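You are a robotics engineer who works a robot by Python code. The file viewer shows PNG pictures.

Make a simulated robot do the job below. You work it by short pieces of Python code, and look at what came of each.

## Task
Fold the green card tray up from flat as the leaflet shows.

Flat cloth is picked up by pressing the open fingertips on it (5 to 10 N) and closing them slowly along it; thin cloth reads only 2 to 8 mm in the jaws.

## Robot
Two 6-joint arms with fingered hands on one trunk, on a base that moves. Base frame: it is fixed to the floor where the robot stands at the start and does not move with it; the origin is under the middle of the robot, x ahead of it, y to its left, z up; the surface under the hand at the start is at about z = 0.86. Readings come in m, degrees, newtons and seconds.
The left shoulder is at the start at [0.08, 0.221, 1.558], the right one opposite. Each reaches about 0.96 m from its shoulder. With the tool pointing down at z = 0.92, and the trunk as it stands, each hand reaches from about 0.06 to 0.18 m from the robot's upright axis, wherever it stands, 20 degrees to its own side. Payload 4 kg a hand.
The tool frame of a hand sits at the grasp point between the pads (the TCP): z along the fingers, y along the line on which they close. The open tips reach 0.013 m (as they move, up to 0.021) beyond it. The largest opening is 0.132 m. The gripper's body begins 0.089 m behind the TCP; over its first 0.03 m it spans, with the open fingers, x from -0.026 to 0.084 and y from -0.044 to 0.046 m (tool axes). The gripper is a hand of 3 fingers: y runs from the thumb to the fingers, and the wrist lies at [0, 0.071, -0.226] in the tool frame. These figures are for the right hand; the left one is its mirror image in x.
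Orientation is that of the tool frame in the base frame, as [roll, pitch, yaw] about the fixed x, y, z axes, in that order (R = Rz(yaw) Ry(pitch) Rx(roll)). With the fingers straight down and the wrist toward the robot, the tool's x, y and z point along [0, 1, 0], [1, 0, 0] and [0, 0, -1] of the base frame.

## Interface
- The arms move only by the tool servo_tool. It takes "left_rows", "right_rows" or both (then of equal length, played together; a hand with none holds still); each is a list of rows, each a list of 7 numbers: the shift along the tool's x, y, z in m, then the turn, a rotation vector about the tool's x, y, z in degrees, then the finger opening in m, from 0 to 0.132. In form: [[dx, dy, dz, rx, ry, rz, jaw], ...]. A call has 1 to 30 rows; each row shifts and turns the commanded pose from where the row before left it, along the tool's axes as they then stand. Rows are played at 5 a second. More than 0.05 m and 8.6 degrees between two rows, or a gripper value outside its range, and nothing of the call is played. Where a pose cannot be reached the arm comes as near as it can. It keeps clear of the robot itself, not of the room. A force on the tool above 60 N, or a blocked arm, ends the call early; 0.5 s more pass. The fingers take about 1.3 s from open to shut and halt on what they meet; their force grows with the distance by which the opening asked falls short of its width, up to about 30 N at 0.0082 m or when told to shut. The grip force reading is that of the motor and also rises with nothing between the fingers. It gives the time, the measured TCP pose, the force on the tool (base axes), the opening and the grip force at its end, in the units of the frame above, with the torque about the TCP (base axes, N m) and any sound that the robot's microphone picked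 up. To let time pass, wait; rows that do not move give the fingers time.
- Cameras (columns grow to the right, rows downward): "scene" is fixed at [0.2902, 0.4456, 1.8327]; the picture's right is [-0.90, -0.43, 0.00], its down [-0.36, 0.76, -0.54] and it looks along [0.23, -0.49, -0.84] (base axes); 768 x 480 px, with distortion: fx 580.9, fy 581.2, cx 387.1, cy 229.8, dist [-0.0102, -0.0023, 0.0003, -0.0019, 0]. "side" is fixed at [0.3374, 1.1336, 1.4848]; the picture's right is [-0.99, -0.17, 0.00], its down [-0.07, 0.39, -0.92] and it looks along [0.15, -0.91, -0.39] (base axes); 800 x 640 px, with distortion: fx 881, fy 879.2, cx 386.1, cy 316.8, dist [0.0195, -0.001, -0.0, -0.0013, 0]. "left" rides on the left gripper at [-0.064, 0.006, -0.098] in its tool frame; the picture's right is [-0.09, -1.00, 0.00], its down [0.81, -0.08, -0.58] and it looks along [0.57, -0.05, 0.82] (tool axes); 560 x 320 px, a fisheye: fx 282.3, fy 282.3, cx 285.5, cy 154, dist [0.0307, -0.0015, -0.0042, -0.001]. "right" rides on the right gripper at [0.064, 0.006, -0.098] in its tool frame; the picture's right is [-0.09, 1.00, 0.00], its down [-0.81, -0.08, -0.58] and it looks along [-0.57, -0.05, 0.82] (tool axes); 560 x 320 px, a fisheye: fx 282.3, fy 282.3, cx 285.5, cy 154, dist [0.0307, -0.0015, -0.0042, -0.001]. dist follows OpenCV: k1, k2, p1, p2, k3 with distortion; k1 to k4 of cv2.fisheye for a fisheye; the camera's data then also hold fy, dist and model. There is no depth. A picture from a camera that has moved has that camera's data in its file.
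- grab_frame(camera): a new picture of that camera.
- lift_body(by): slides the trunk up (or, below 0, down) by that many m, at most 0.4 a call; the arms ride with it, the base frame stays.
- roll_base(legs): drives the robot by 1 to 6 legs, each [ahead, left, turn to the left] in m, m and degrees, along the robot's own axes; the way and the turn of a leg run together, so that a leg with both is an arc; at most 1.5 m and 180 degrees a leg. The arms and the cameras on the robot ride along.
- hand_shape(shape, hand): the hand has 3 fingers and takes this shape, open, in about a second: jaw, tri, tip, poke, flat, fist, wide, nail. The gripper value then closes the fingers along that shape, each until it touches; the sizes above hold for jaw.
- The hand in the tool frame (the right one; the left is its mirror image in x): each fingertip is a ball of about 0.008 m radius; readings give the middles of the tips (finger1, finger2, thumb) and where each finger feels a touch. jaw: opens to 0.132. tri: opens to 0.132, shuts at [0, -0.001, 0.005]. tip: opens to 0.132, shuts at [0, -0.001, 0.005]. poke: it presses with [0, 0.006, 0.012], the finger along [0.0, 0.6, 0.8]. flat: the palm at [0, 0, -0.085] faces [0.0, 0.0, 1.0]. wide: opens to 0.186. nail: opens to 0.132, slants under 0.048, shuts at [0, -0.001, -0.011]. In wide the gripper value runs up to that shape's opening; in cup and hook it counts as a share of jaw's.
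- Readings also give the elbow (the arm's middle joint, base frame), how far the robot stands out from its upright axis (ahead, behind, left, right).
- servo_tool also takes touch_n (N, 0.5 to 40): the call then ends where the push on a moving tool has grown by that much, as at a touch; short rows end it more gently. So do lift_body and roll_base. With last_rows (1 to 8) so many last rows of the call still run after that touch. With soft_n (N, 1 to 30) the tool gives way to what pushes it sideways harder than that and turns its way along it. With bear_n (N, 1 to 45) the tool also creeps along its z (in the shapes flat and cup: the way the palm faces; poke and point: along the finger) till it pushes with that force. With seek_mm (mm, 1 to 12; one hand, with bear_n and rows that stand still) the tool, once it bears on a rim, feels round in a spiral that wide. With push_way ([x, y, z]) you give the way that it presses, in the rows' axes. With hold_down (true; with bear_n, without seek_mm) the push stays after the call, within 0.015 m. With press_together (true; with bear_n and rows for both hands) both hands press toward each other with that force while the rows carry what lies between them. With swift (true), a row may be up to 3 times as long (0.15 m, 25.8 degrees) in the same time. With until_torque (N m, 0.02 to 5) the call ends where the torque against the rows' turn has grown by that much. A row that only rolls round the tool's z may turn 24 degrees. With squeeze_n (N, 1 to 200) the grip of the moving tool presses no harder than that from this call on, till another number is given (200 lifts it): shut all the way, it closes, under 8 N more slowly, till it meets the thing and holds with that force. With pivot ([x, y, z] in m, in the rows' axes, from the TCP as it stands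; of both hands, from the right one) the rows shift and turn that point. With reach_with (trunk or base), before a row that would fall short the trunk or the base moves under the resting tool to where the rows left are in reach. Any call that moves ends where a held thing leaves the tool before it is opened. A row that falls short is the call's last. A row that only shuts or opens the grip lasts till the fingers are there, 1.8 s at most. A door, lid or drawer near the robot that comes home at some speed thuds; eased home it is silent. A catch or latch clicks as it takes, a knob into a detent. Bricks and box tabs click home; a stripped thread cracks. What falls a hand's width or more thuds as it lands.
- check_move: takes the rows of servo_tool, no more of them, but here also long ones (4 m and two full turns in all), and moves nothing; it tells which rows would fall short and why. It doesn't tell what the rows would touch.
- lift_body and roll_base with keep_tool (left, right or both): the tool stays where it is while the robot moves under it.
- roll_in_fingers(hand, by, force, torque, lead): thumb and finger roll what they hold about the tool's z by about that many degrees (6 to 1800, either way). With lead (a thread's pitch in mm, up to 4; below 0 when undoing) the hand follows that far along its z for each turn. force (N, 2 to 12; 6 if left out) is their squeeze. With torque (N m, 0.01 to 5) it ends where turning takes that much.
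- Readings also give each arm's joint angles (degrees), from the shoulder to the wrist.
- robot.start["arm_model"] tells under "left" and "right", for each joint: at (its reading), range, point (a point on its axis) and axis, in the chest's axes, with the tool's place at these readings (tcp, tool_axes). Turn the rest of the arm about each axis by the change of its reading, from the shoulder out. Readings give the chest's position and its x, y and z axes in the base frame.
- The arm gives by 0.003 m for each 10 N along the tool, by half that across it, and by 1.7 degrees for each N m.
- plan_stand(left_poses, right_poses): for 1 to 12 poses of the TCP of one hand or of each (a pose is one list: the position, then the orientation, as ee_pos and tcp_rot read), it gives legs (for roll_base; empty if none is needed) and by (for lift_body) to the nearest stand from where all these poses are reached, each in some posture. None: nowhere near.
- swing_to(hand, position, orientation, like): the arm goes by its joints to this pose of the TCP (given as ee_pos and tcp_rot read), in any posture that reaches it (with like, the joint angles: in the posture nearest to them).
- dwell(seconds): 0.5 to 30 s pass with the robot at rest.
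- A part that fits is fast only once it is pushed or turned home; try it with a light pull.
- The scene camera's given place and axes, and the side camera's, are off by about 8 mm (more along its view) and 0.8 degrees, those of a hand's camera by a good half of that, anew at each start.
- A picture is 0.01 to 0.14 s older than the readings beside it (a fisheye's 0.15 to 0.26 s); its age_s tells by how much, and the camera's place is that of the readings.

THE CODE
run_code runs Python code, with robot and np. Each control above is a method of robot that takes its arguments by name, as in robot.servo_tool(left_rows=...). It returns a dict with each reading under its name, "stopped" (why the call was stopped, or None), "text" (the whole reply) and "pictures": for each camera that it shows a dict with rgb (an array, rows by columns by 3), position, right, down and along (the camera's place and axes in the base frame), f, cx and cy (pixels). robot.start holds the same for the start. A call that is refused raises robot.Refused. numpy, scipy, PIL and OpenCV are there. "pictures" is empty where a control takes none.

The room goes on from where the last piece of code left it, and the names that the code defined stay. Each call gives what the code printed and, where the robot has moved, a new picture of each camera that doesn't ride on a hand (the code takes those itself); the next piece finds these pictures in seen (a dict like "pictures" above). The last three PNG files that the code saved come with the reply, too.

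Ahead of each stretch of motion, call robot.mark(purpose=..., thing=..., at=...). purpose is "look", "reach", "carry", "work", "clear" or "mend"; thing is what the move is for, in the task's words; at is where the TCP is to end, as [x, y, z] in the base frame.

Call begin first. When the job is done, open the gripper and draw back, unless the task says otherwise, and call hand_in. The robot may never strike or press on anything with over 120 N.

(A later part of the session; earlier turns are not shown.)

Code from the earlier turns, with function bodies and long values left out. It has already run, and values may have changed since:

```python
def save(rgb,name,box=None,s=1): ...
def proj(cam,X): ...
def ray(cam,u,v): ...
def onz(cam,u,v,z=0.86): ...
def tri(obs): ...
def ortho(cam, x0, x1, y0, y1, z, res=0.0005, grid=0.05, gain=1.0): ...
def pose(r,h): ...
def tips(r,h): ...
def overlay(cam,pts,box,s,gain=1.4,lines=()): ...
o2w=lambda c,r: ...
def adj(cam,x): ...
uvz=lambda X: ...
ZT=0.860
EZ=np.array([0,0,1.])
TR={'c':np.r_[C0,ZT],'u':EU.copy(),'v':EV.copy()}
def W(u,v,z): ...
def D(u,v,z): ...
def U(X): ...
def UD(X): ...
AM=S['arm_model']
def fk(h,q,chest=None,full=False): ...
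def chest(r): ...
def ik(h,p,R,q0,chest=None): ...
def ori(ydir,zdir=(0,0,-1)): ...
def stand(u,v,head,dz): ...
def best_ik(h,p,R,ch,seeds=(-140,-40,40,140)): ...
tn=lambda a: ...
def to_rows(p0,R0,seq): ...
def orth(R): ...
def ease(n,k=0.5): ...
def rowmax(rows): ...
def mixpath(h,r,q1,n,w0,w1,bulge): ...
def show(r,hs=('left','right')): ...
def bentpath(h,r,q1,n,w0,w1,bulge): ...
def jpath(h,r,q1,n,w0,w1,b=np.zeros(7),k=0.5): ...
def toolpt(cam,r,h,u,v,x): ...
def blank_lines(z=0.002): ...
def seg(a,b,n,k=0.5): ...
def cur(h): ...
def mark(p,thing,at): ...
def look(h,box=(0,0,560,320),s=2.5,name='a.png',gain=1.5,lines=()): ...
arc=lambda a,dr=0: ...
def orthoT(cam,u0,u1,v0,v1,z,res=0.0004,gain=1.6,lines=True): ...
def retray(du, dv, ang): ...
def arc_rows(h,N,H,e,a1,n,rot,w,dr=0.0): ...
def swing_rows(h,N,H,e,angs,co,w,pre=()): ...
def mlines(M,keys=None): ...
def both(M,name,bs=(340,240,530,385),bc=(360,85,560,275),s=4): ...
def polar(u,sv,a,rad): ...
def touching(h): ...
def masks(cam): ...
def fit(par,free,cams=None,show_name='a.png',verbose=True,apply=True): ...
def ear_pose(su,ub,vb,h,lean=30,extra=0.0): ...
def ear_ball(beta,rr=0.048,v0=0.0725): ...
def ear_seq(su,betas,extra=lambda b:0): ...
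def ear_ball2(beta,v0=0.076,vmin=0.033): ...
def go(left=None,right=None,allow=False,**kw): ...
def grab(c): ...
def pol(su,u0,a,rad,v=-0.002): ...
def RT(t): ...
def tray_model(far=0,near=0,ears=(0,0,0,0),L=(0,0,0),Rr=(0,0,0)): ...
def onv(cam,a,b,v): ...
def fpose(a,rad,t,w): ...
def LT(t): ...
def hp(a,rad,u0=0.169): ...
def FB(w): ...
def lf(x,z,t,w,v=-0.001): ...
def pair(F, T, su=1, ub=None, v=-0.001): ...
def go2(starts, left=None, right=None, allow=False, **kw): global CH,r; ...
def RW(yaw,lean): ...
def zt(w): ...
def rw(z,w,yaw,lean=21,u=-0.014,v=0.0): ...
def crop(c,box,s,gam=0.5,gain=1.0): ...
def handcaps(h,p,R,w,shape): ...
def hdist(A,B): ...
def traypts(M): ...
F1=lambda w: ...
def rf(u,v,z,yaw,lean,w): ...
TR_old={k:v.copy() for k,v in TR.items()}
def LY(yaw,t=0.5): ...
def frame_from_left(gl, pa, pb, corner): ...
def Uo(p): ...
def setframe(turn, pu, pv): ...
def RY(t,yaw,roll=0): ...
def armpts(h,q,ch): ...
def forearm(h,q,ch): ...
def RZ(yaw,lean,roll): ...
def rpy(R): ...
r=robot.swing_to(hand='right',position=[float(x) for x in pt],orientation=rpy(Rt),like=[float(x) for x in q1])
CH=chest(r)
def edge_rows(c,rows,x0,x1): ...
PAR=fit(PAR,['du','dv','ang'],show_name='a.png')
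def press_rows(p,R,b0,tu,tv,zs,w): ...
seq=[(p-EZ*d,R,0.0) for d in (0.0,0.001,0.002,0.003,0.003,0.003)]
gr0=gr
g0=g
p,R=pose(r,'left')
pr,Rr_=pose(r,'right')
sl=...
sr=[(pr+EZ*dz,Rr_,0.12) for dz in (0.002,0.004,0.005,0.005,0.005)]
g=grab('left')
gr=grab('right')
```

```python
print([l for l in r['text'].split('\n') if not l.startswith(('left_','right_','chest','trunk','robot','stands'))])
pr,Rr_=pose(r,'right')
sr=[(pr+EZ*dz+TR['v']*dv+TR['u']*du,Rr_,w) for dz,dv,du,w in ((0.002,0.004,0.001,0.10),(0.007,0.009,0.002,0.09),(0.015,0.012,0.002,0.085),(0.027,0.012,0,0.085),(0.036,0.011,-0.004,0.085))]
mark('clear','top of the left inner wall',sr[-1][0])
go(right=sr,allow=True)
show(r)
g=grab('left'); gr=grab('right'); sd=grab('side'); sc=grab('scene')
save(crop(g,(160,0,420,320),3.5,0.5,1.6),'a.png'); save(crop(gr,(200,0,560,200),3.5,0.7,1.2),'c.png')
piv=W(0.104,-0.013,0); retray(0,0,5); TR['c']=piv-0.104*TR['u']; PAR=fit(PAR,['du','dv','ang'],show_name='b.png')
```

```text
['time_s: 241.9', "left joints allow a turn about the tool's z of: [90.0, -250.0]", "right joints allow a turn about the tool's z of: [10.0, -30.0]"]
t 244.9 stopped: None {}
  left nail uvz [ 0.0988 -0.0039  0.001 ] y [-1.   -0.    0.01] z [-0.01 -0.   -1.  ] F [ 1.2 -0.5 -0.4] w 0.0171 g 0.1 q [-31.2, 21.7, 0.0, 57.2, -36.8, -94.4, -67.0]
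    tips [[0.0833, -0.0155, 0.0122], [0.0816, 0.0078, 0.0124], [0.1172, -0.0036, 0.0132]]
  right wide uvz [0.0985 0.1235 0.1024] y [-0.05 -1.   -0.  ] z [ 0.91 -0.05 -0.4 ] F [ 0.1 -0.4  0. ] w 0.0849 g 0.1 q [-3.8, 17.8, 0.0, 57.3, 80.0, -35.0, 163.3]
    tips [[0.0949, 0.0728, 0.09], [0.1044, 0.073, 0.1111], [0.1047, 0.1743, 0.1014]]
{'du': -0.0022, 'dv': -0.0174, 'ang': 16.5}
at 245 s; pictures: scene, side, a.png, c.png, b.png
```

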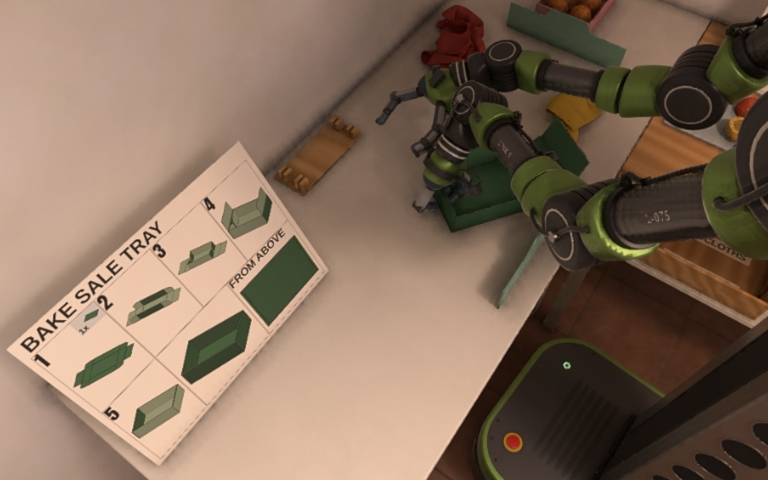

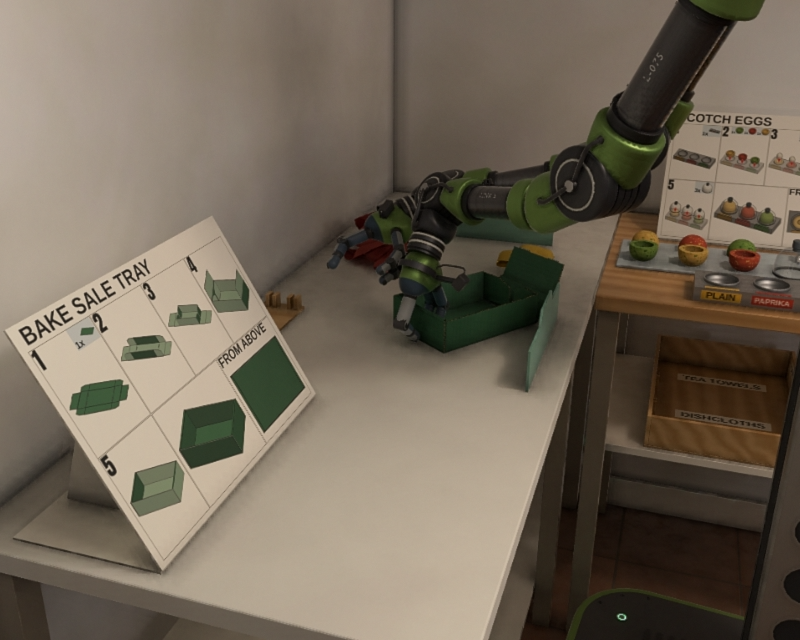

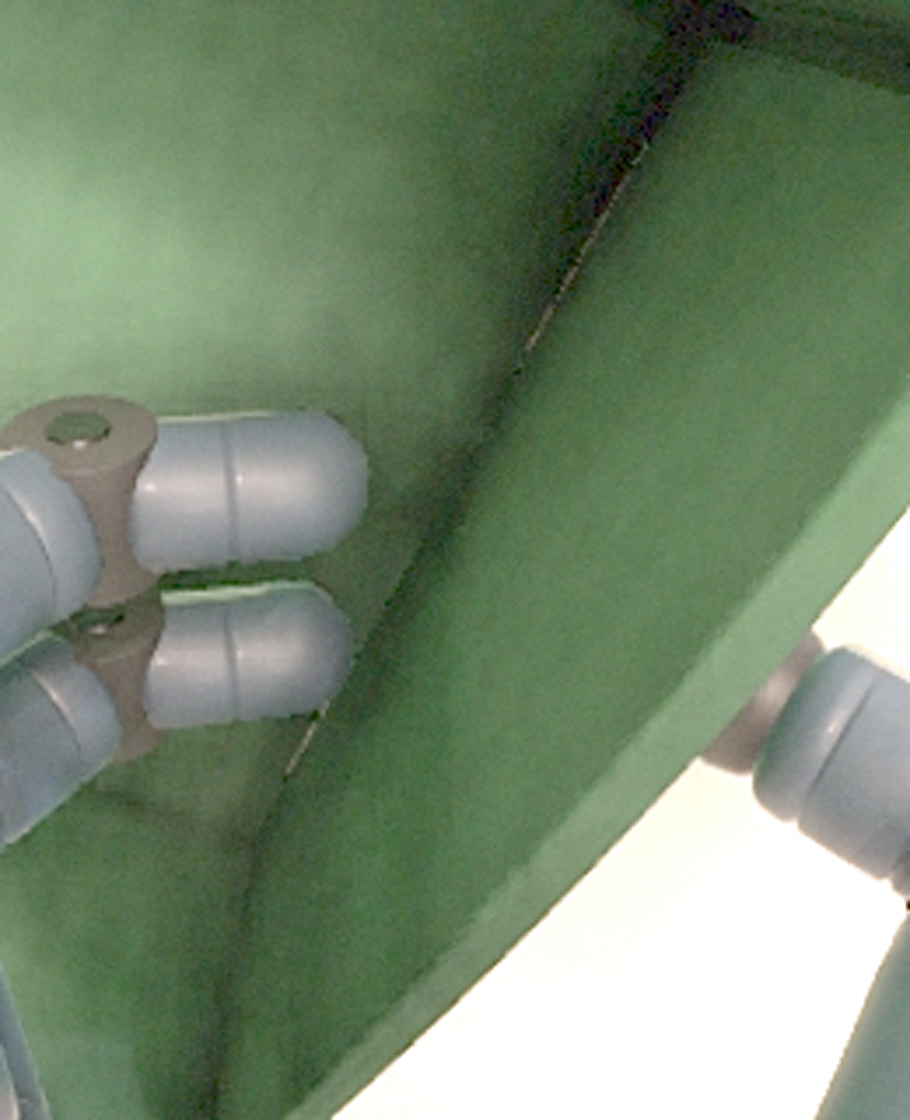

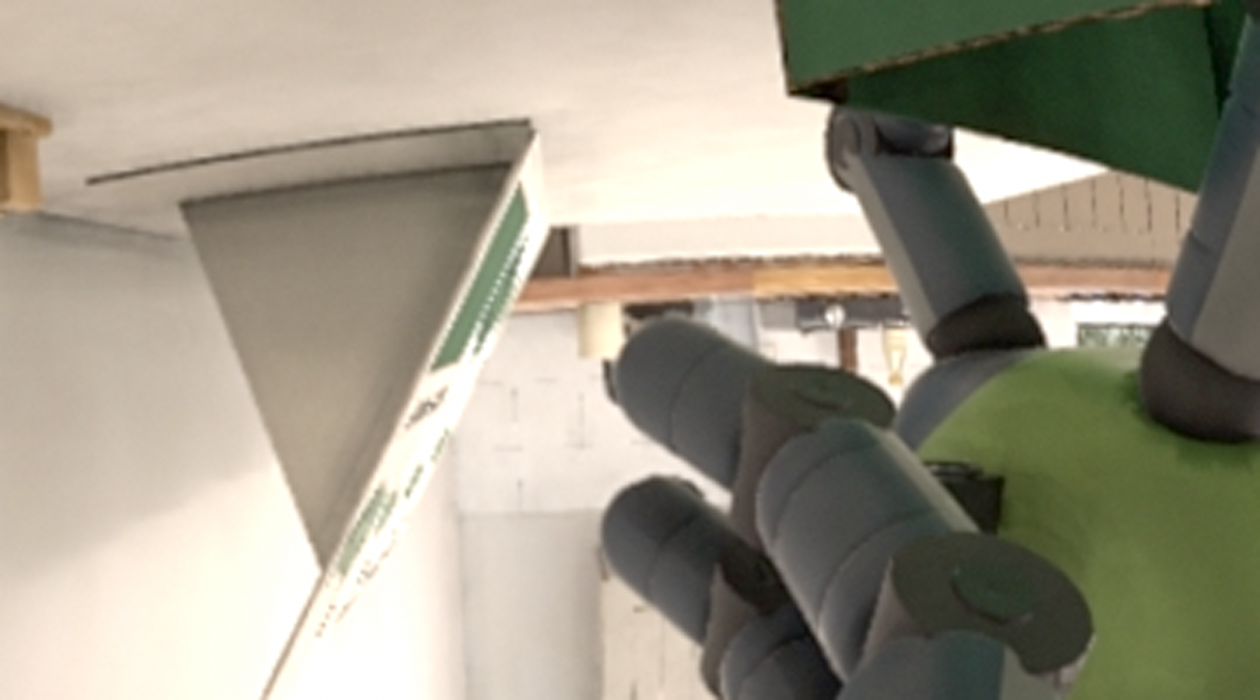

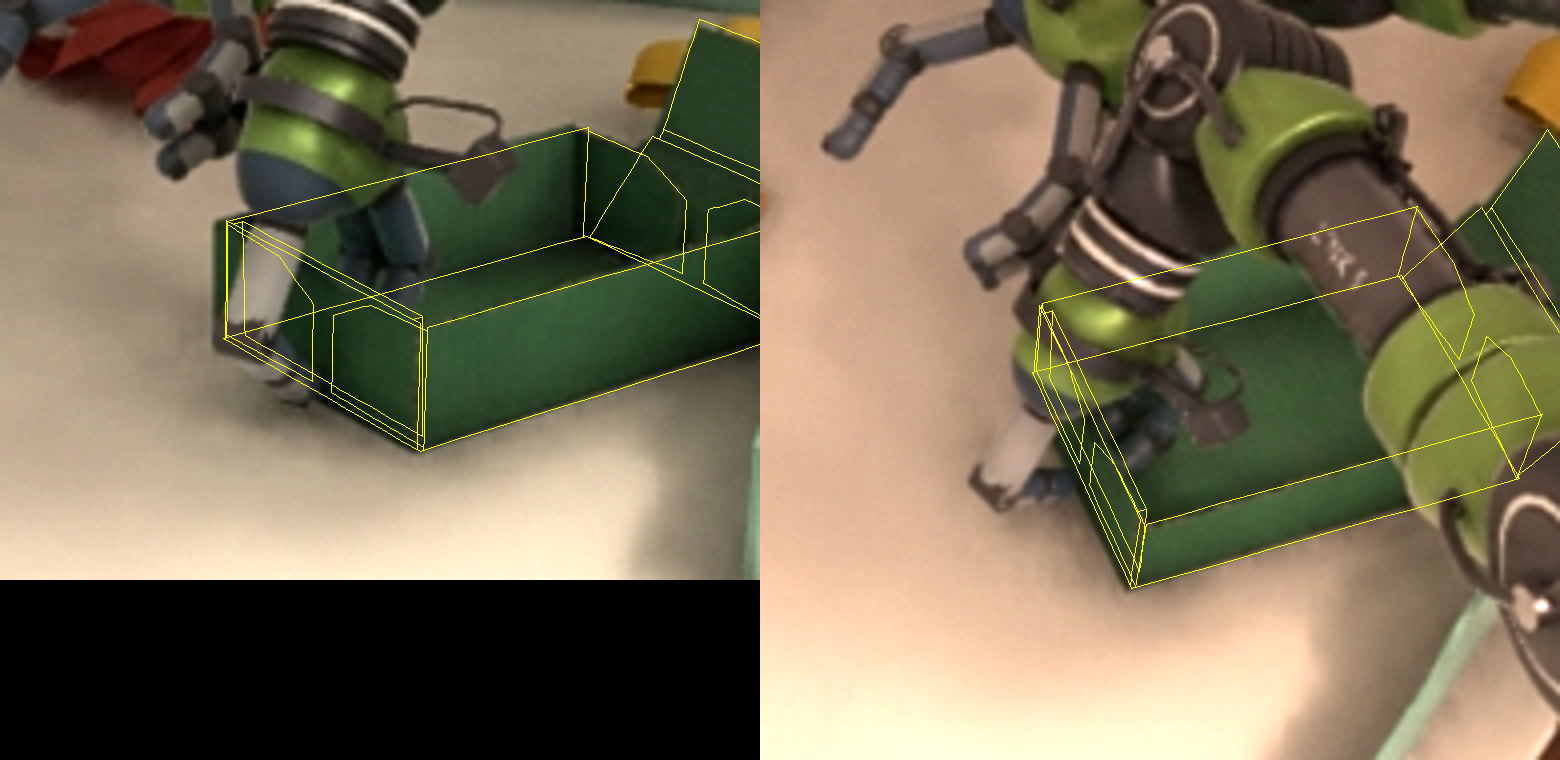

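```python
st=robot.start['pictures']
save(np.hstack([crop(st['scene'],(480,60,630,320),2.6,0.7,1.2),crop(sc,(480,60,630,320),2.6,0.7,1.2),crop(st['side'],(480,200,590,400),3.38,0.7,1.2)[:676],crop(sd,(480,200,590,400),3.38,0.7,1.2)[:676]]),'a.png')
save(np.hstack([crop(st['side'],(515,270,575,345),10,0.7,1.2),crop(sd,(515,270,575,345),10,0.7,1.2)]),'b.png')
print('turn',np.degrees(np.arctan2(TR['u']@TR_old['v'],TR['u']@TR_old['u'])),'centre',Uo(TR['c']))
M=tray_model(90,90,(90,90,85,85),(90,90,90),(50,10,10))
for nm,P_ in (('floor near right',M['floor'][2]),('outer top near',M['Ro'][2]),('edge near',M['Ri'][2]),('edge far',M['Ri'][1])): print(nm,Uo(W(*P_)).round(3))
stg={k:dict(st[k]) for k in ('scene','side')}
s0=dict(sd); s0['rgb']=st['side']['rgb']; c0=dict(sc); c0['rgb']=st['scene']['rgb']
X,res=tri([(s0,480+(1045-780)/3.38,200+281/3.38),(c0,480+256/2.6,60+308/2.6)]); print('screen top right end',Uo(X),res)
print('screen foot left end',Uo(onz(s0,480+(941-780)/3.38,200+648/3.38,ZT)),'foot right end',Uo(onz(s0,480+(1040-780)/3.38,200+412/3.38,ZT)))
```

```text
turn 36.52366637684641 centre [ 0.0085 -0.0734  0.    ]
floor near right [-0.034 -0.192  0.001]
outer top near [-0.065 -0.212  0.045]
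edge near [-0.085 -0.221  0.1  ]
edge far [-0.16  -0.119  0.1  ]
screen top right end [-0.0711 -0.2185  0.0667] [array([0.6, 0.1]), array([-0.5, -0.2])]
screen foot left end [ 0.224  -0.2211  0.    ] foot right end [-0.0533 -0.2228  0.    ]
at 245 s; pictures: a.png, b.png
```

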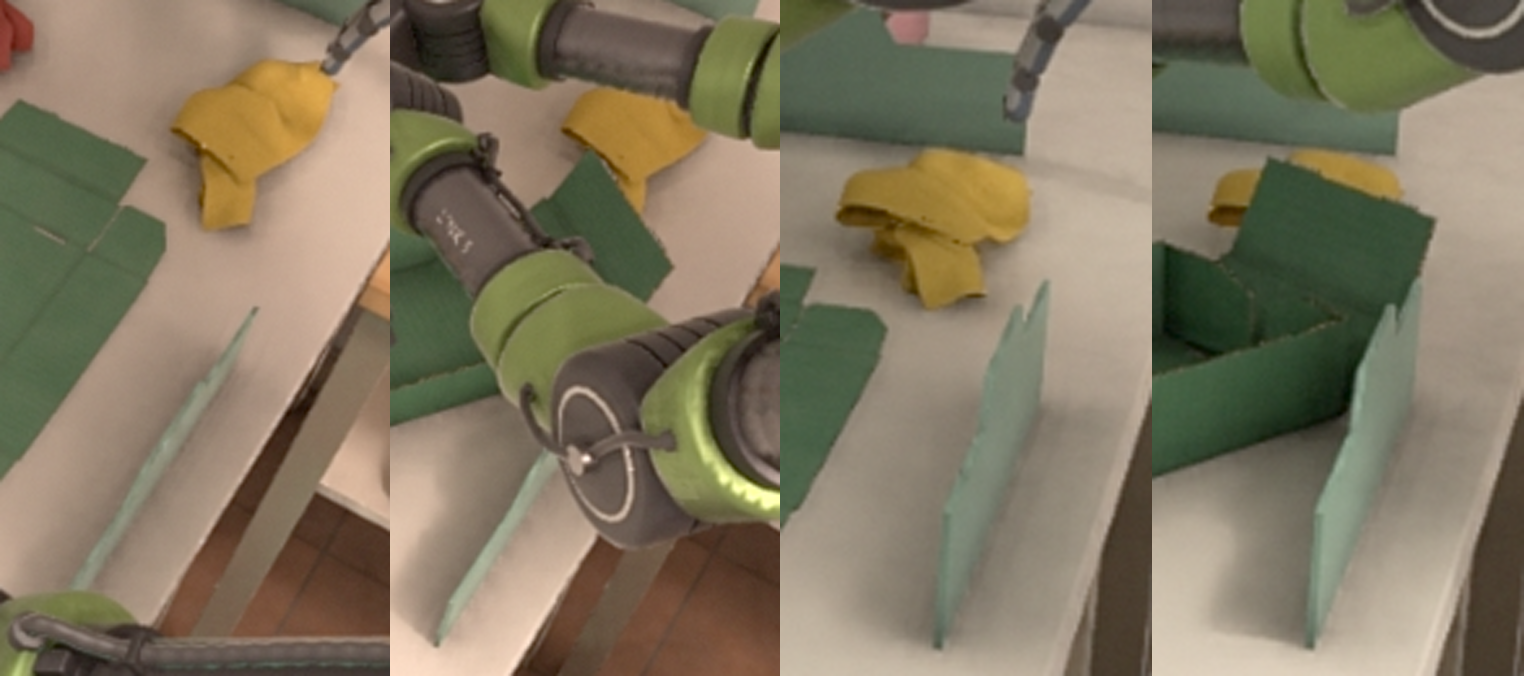

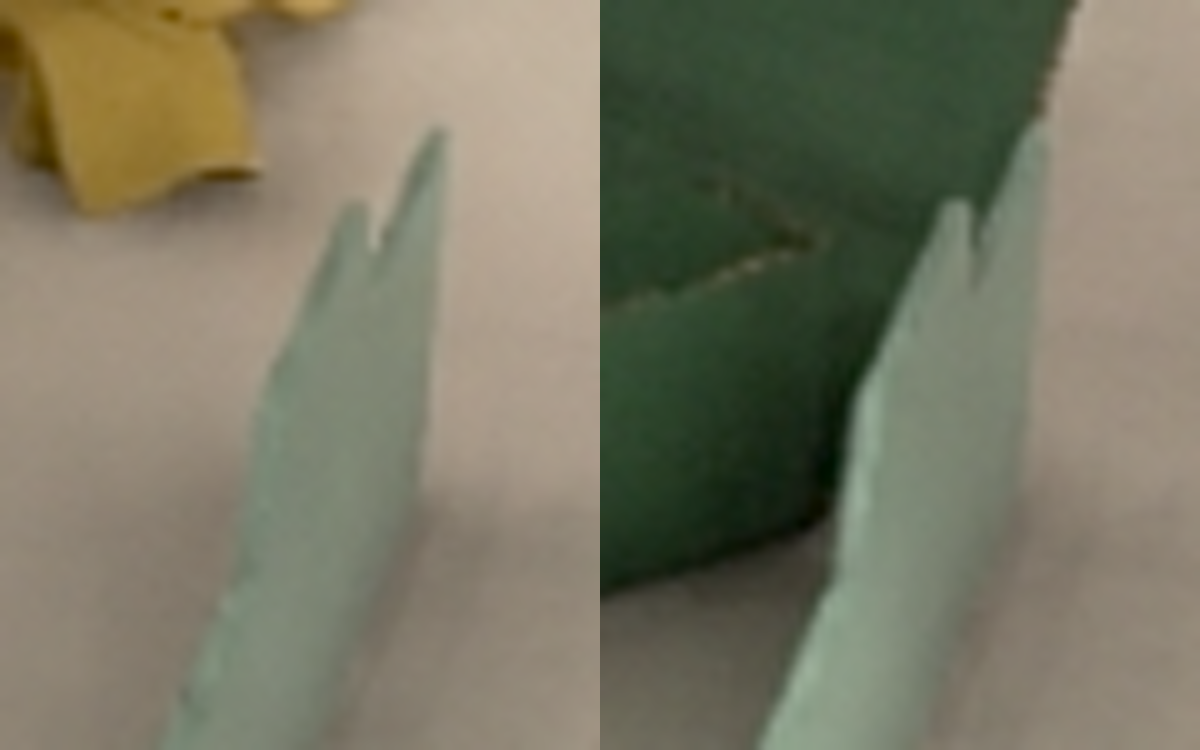

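```python
sd=grab('side'); sc=grab('scene'); gl=grab('left'); gr=grab('right')
save(np.hstack([crop(sc,(200,0,768,480),1.5,0.6),crop(sd,(200,100,768,580),1.5,0.6)]),'a.png')
save(np.hstack([crop(gl,(0,0,560,320),1.7,0.6),crop(gr,(0,0,560,320),1.7,0.6)]),'b.png')
M=tray_model(90,90,(90,90,85,85),(90,90,88),(50,10,10))
both(M,'c.png',bs=(330,220,560,400),bc=(350,60,600,290))
print(r['text'])
```

```text
time_s: 244.9
left_ee_pos: [0.503, -0.2201, 0.861]
left_tcp_rot: [179.7, 0.2, -24.5]
left_contact_force: [0.0, 1.3, -0.4]
left_moment: [-0.03, -0.02, 0.0]
left_width: 0.0171
left_finger_force: 0.1
left_shape: nail
left_fingertips: [[-0.0116, 0.0156, -0.0111], [0.0117, 0.0173, -0.0114], [0.0002, -0.0183, -0.0123]]
left_joint angles: [-31.2, 21.7, 0.0, 57.2, -36.8, -94.4, -67.0]
left_elbow: [0.2419, -0.0475, 1.1913]
right_ee_pos: [0.6189, -0.273, 0.9624]
right_tcp_rot: [-179.4, 66.2, -110.9]
right_contact_force: [-0.3, 0.2, 0.0]
right_moment: [0.02, -0.04, -0.01]
right_width: 0.0849
right_finger_force: 0.1
right_shape: wide
right_fingertips: [[0.0116, 0.0509, 0.004], [-0.0116, 0.0501, 0.0042], [-0.0004, -0.051, 0.0038]]
right_joint angles: [-3.8, 17.8, 0.0, 57.3, 80.0, -35.0, 163.3]
right_elbow: [0.1582, -0.376, 1.181]
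right joints allow a turn about the tool's z of: [0.0, -50.0]
trunk travel left (down, up): [-0.778, 0.062]
robot x, y, heading: [-0.0118, -0.1242, -14.1]
stands out: [0.72, 0.29, 0.319, 0.298]
chest position: [-0.0075, -0.1221, 1.5233]
chest axes: [[0.9696, -0.2448, -0.0026], [0.2448, 0.9696, 0.0005], [0.0024, -0.0011, 1.0]]
at 245 s; pictures: a.png, b.png, c.png
```

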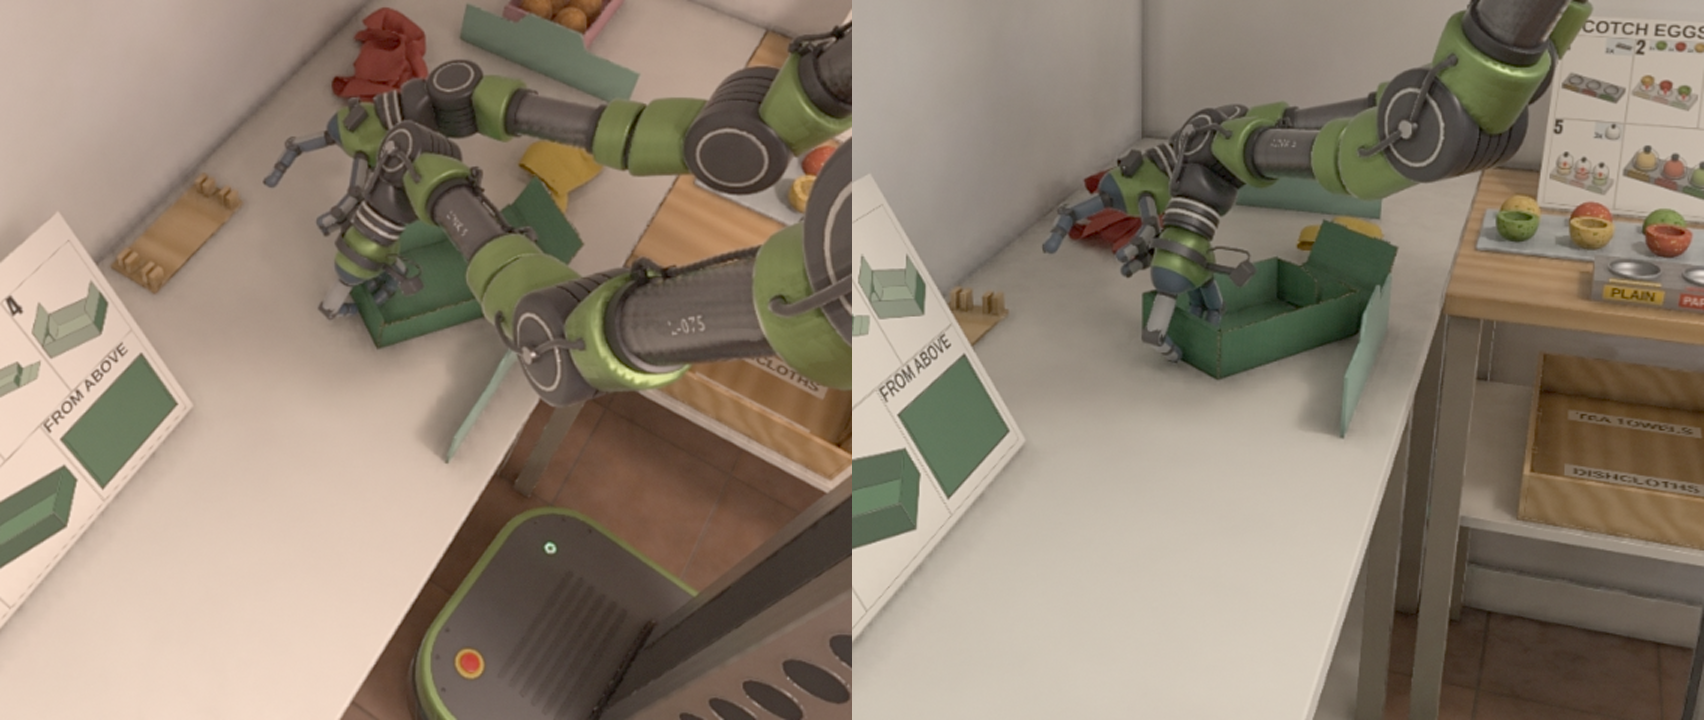

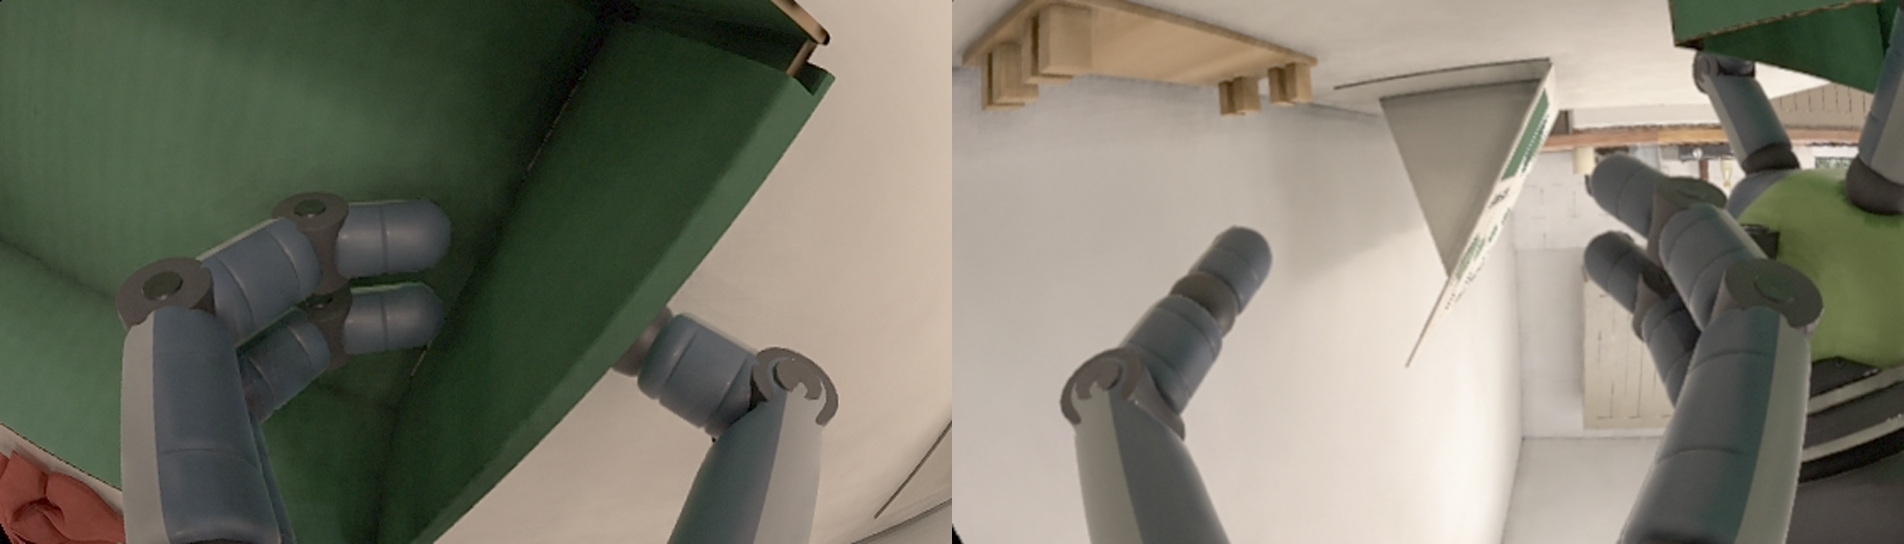

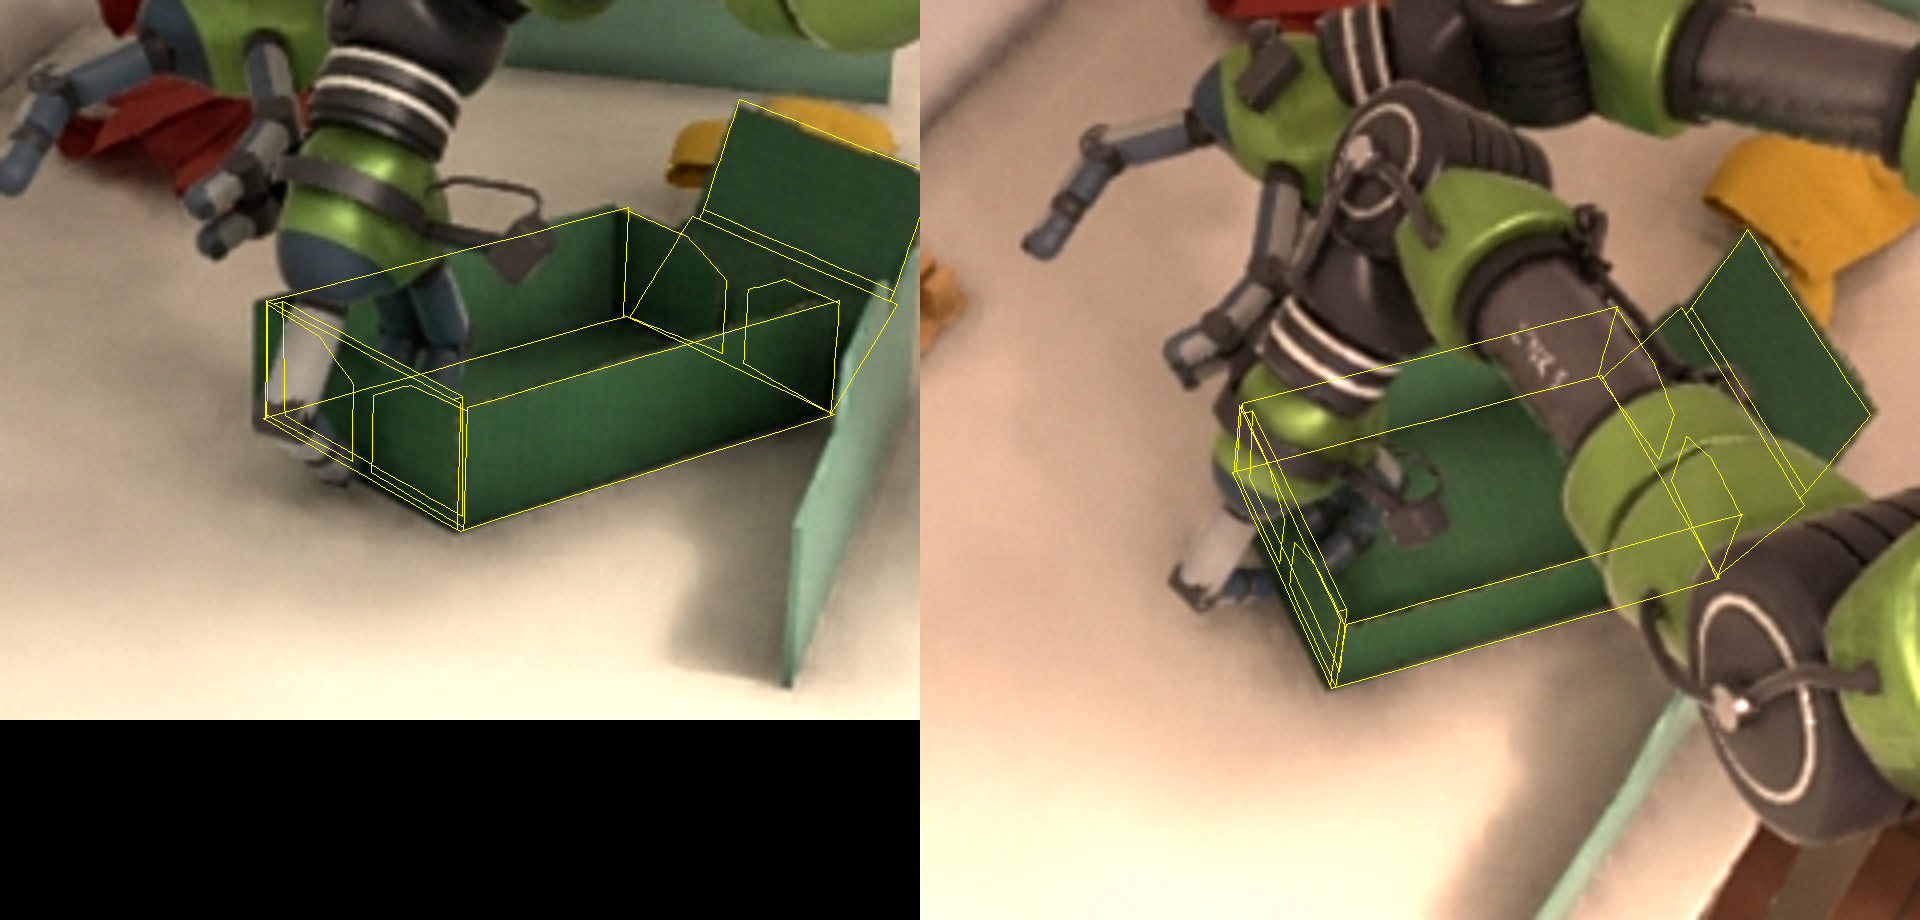

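```python
acc=[grab('left') for _ in range(8)]
gl=dict(acc[0]); gl['rgb']=np.mean([a['rgb'].astype(np.float32) for a in acc],0)
save(crop(gl,(270,0,500,140),7,0.55,1.5),'a.png')
save(crop(gl,(190,150,420,320),7,0.55,1.5),'b.png')
M=tray_model(90,90,(90,90,85,85),(90,90,88),(50,10,10))
save(overlay(gl,[],(0,0,560,320),3,1.8,mlines(M)),'c.png')
```

```text
at 245 s; pictures: a.png, b.png, c.png
```

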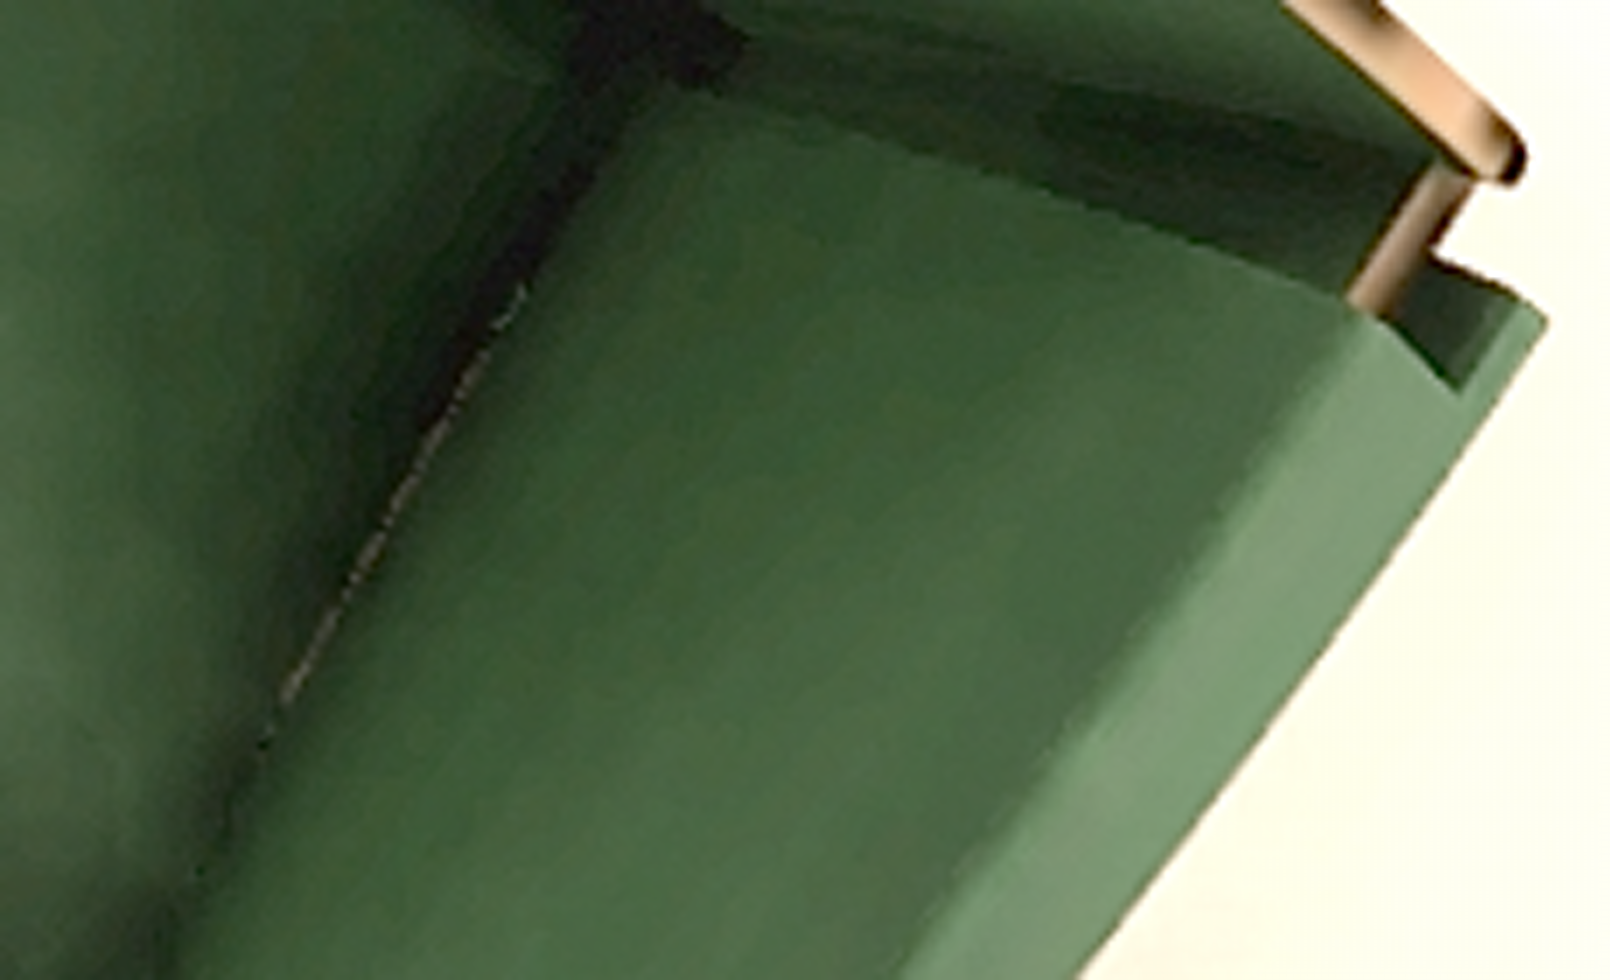

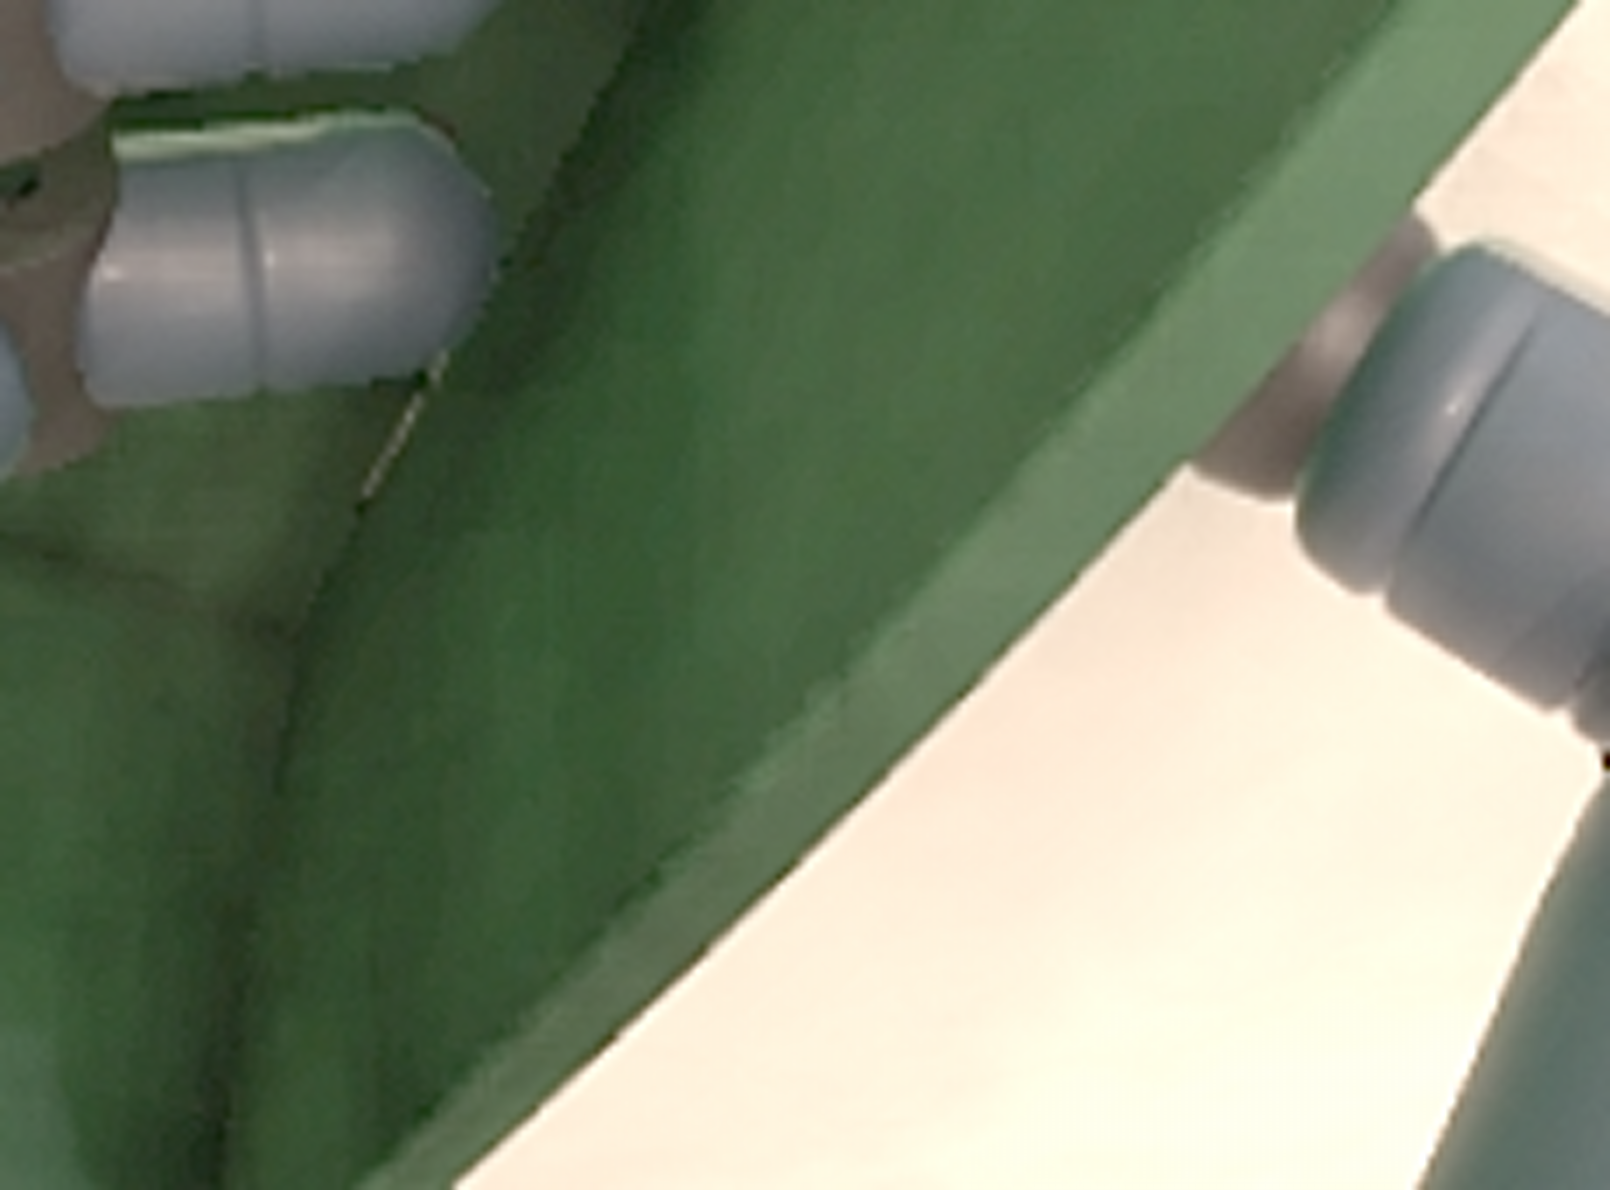

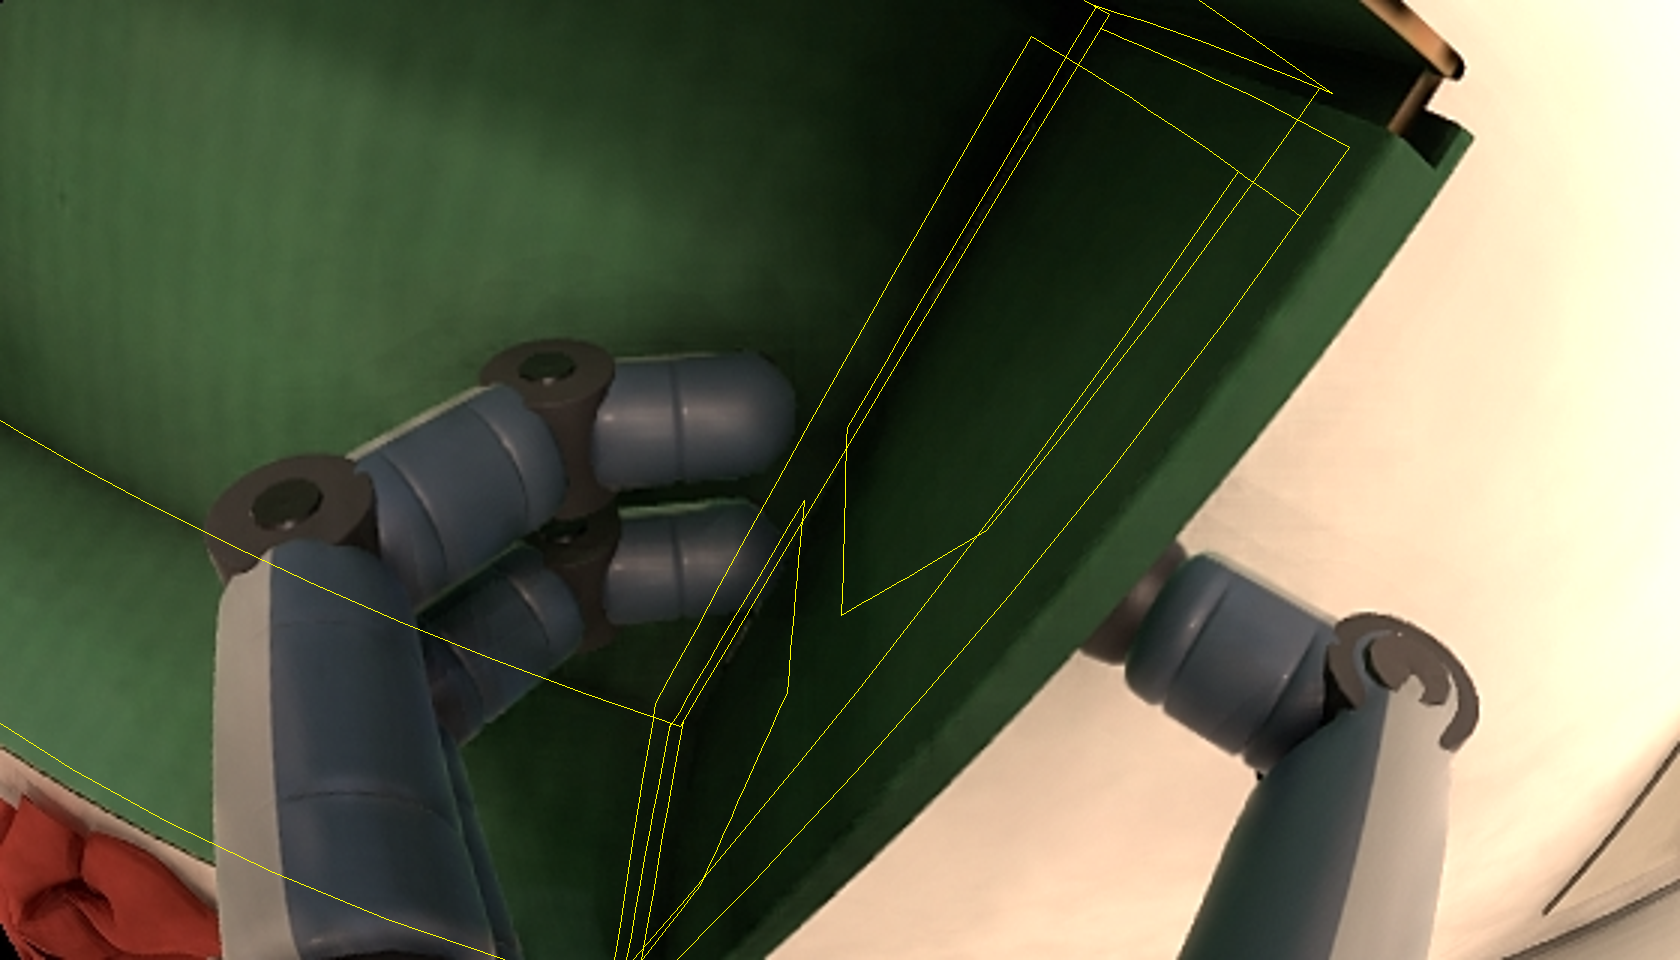

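```python
A=lambda x,y:(270+x/7-0.5,0+y/7-0.5); B=lambda x,y:(190+x/7-0.5,150+y/7-0.5)
for nm,z,pts in (('slot',0.0015,[A(525,288),A(283,700),B(440,360),B(365,497)]),('foot',0.0015,[A(640,90),B(290,640)]),
                 ('outer top',0.0585,[A(1549,320),A(1082,978),B(1415,203),B(1185,466),B(457,1188)]),
                 ('inner top',0.0585,[A(1375,322),A(902,978),B(1400,5),B(900,600),B(365,1185)]),
                 ('longtop',0.058,[A(1520,165),A(1345,0)])):
    print(nm,[U(onz(gl,a,b,0.86+z)).round(4).tolist() for a,b in pts])
show(r)
print(U(gl['position']))
```

```text
slot [[0.1043, -0.0542, 0.0015], [0.1046, -0.0281, 0.0015], [0.1059, 0.0316, 0.0015], [0.1064, 0.0479, 0.0015]]
foot [[0.1041, -0.066, 0.0015], [0.1073, 0.0679, 0.0015]]
outer top [[0.1117, -0.0736, 0.0585], [0.1123, -0.0517, 0.0585], [0.1124, -0.041, 0.0585], [0.1128, -0.0287, 0.0585], [0.1144, 0.0377, 0.0585]]
inner top [[0.1072, -0.0703, 0.0585], [0.1074, -0.0491, 0.0585], [0.1074, -0.0463, 0.0585], [0.1078, -0.0188, 0.0585], [0.1099, 0.0402, 0.0585]]
longtop [[0.1086, -0.0762, 0.058], [0.1018, -0.0761, 0.058]]
t 244.9 stopped: None {}
  left nail uvz [ 0.1053 -0.0031  0.001 ] y [-0.93  0.36  0.01] z [-0.01 -0.   -1.  ] F [ 0.9 -0.9 -0.4] w 0.0171 g 0.1 q [-31.2, 21.7, 0.0, 57.2, -36.8, -94.4, -67.0]
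    tips [[0.0866, -0.0082, 0.0122], [0.0935, 0.0141, 0.0124], [0.1225, -0.0096, 0.0132]]
  right wide uvz [0.1517 0.1155 0.1024] y [-0.41 -0.91 -0.  ] z [ 0.83 -0.38 -0.4 ] F [-0.1 -0.4  0. ] w 0.0849 g 0.1 q [-3.8, 17.8, 0.0, 57.3, 80.0, -35.0, 163.3]
    tips [[0.1298, 0.0696, 0.09], [0.1387, 0.0663, 0.1111], [0.1762, 0.1604, 0.1014]]
[ 0.0767 -0.0632  0.1015]
at 245 s; pictures: none, as the robot has not moved
```

```python
retray(0.0045,-0.002,-1.3)
TR_now={k:v.copy() for k,v in TR.items()}
print('turn',np.degrees(np.arctan2(TR['u']@TR_old['v'],TR['u']@TR_old['u'])),'wall mid old',Uo(W(0.104,0,0)))
pL,RL=pose(r,'left'); print('hand turn',np.degrees(np.arctan2(-RL[:,1]@TR_old['v'],-RL[:,1]@TR_old['u'])),U(pL))
setframe(6,0.098,-0.012)
UBR=0.105
TB=lambda w:np.array([0,-(w/2+0.0085),0.0045])
def rt(x,z,t,w,v=0.015): return (W(-UBR-x,v,z)-RT(t)@TB(w),RT(t),w)
for a in [(0.075,0.12,30,0.033),(0.037,0.1015,30,0.033),(-0.0255,0.0755,24.5,0.033),(-0.0145,0.015,0,0.006)]:
    p,R,w=rt(*a); print(a,best_ik('right',p,R,CH))
def RP(t): return ori((1,0,0),(tn(t),0,-1))
for t in (30,0): print('RP',t,best_ik('right',W(-0.105,0,0.03),RP(t),CH))
FJ=lambda w:np.array([0,w/2+0.008,0.005])
for t,w in((20,0.085),(35,0.05)):
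    p=W(-0.101,-0.04,0.068)-LT(t)@FJ(w); print('L',t,best_ik('left',p,LT(t),CH))
TR.update({k:v.copy() for k,v in TR_now.items()})
print(AM['right']['range'])
```

```text
turn 35.2236663768464 wall mid old [ 0.0983 -0.0123  0.    ]
hand turn 15.122485438300563 [0.1008 0.0012 0.001 ]
(0.075, 0.12, 30, 0.033) (array([  27.0911,   19.9905,    0.    ,   67.5084,   66.985 , -113.2584,   78.063 ]), np.float64(0.0))
(0.037, 0.1015, 30, 0.033) (array([  23.0772,   17.7772,    0.    ,   67.6246,   67.0923, -108.7517,   77.67  ]), np.float64(0.0))
(-0.0255, 0.0755, 24.5, 0.033) (array([ 14.1341,  13.9041,   0.    ,  71.7841,  63.2191, -99.7252,  80.4323]), np.float64(0.0))
(-0.0145, 0.015, 0, 0.006) (array([  3.0756,  11.9333,   0.    ,  74.45  ,  40.0152, -88.4225,  86.2458]), np.float64(0.0))
RP 30 (array([  1.0374,   9.0281,   0.    ,  80.8926,  -9.9703, -89.9444, -89.8139]), np.float64(0.0))
RP 0 (array([-14.5379,  11.9444,   0.    ,  76.228 , -38.7094, -98.609 , -76.6406]), np.float64(0.0))
L 20 (array([ -39.759 ,   22.6586,    0.    ,   66.9385,  -15.8914, -101.9359,  -53.0697]), np.float64(0.0))
L 35 (array([-36.0082,  18.4637,   0.    ,  70.9998,  -4.1338, -92.3318, -55.2699]), np.float64(0.0))
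[[-107.0, 107.0], [-66.0, 124.0], [0.0, 0.0], [2.0, 147.0], [-164.0, 164.0], [-115.0, 115.0], [-172.0, 172.0]]
at 245 s; pictures: none, as the robot has not moved
```

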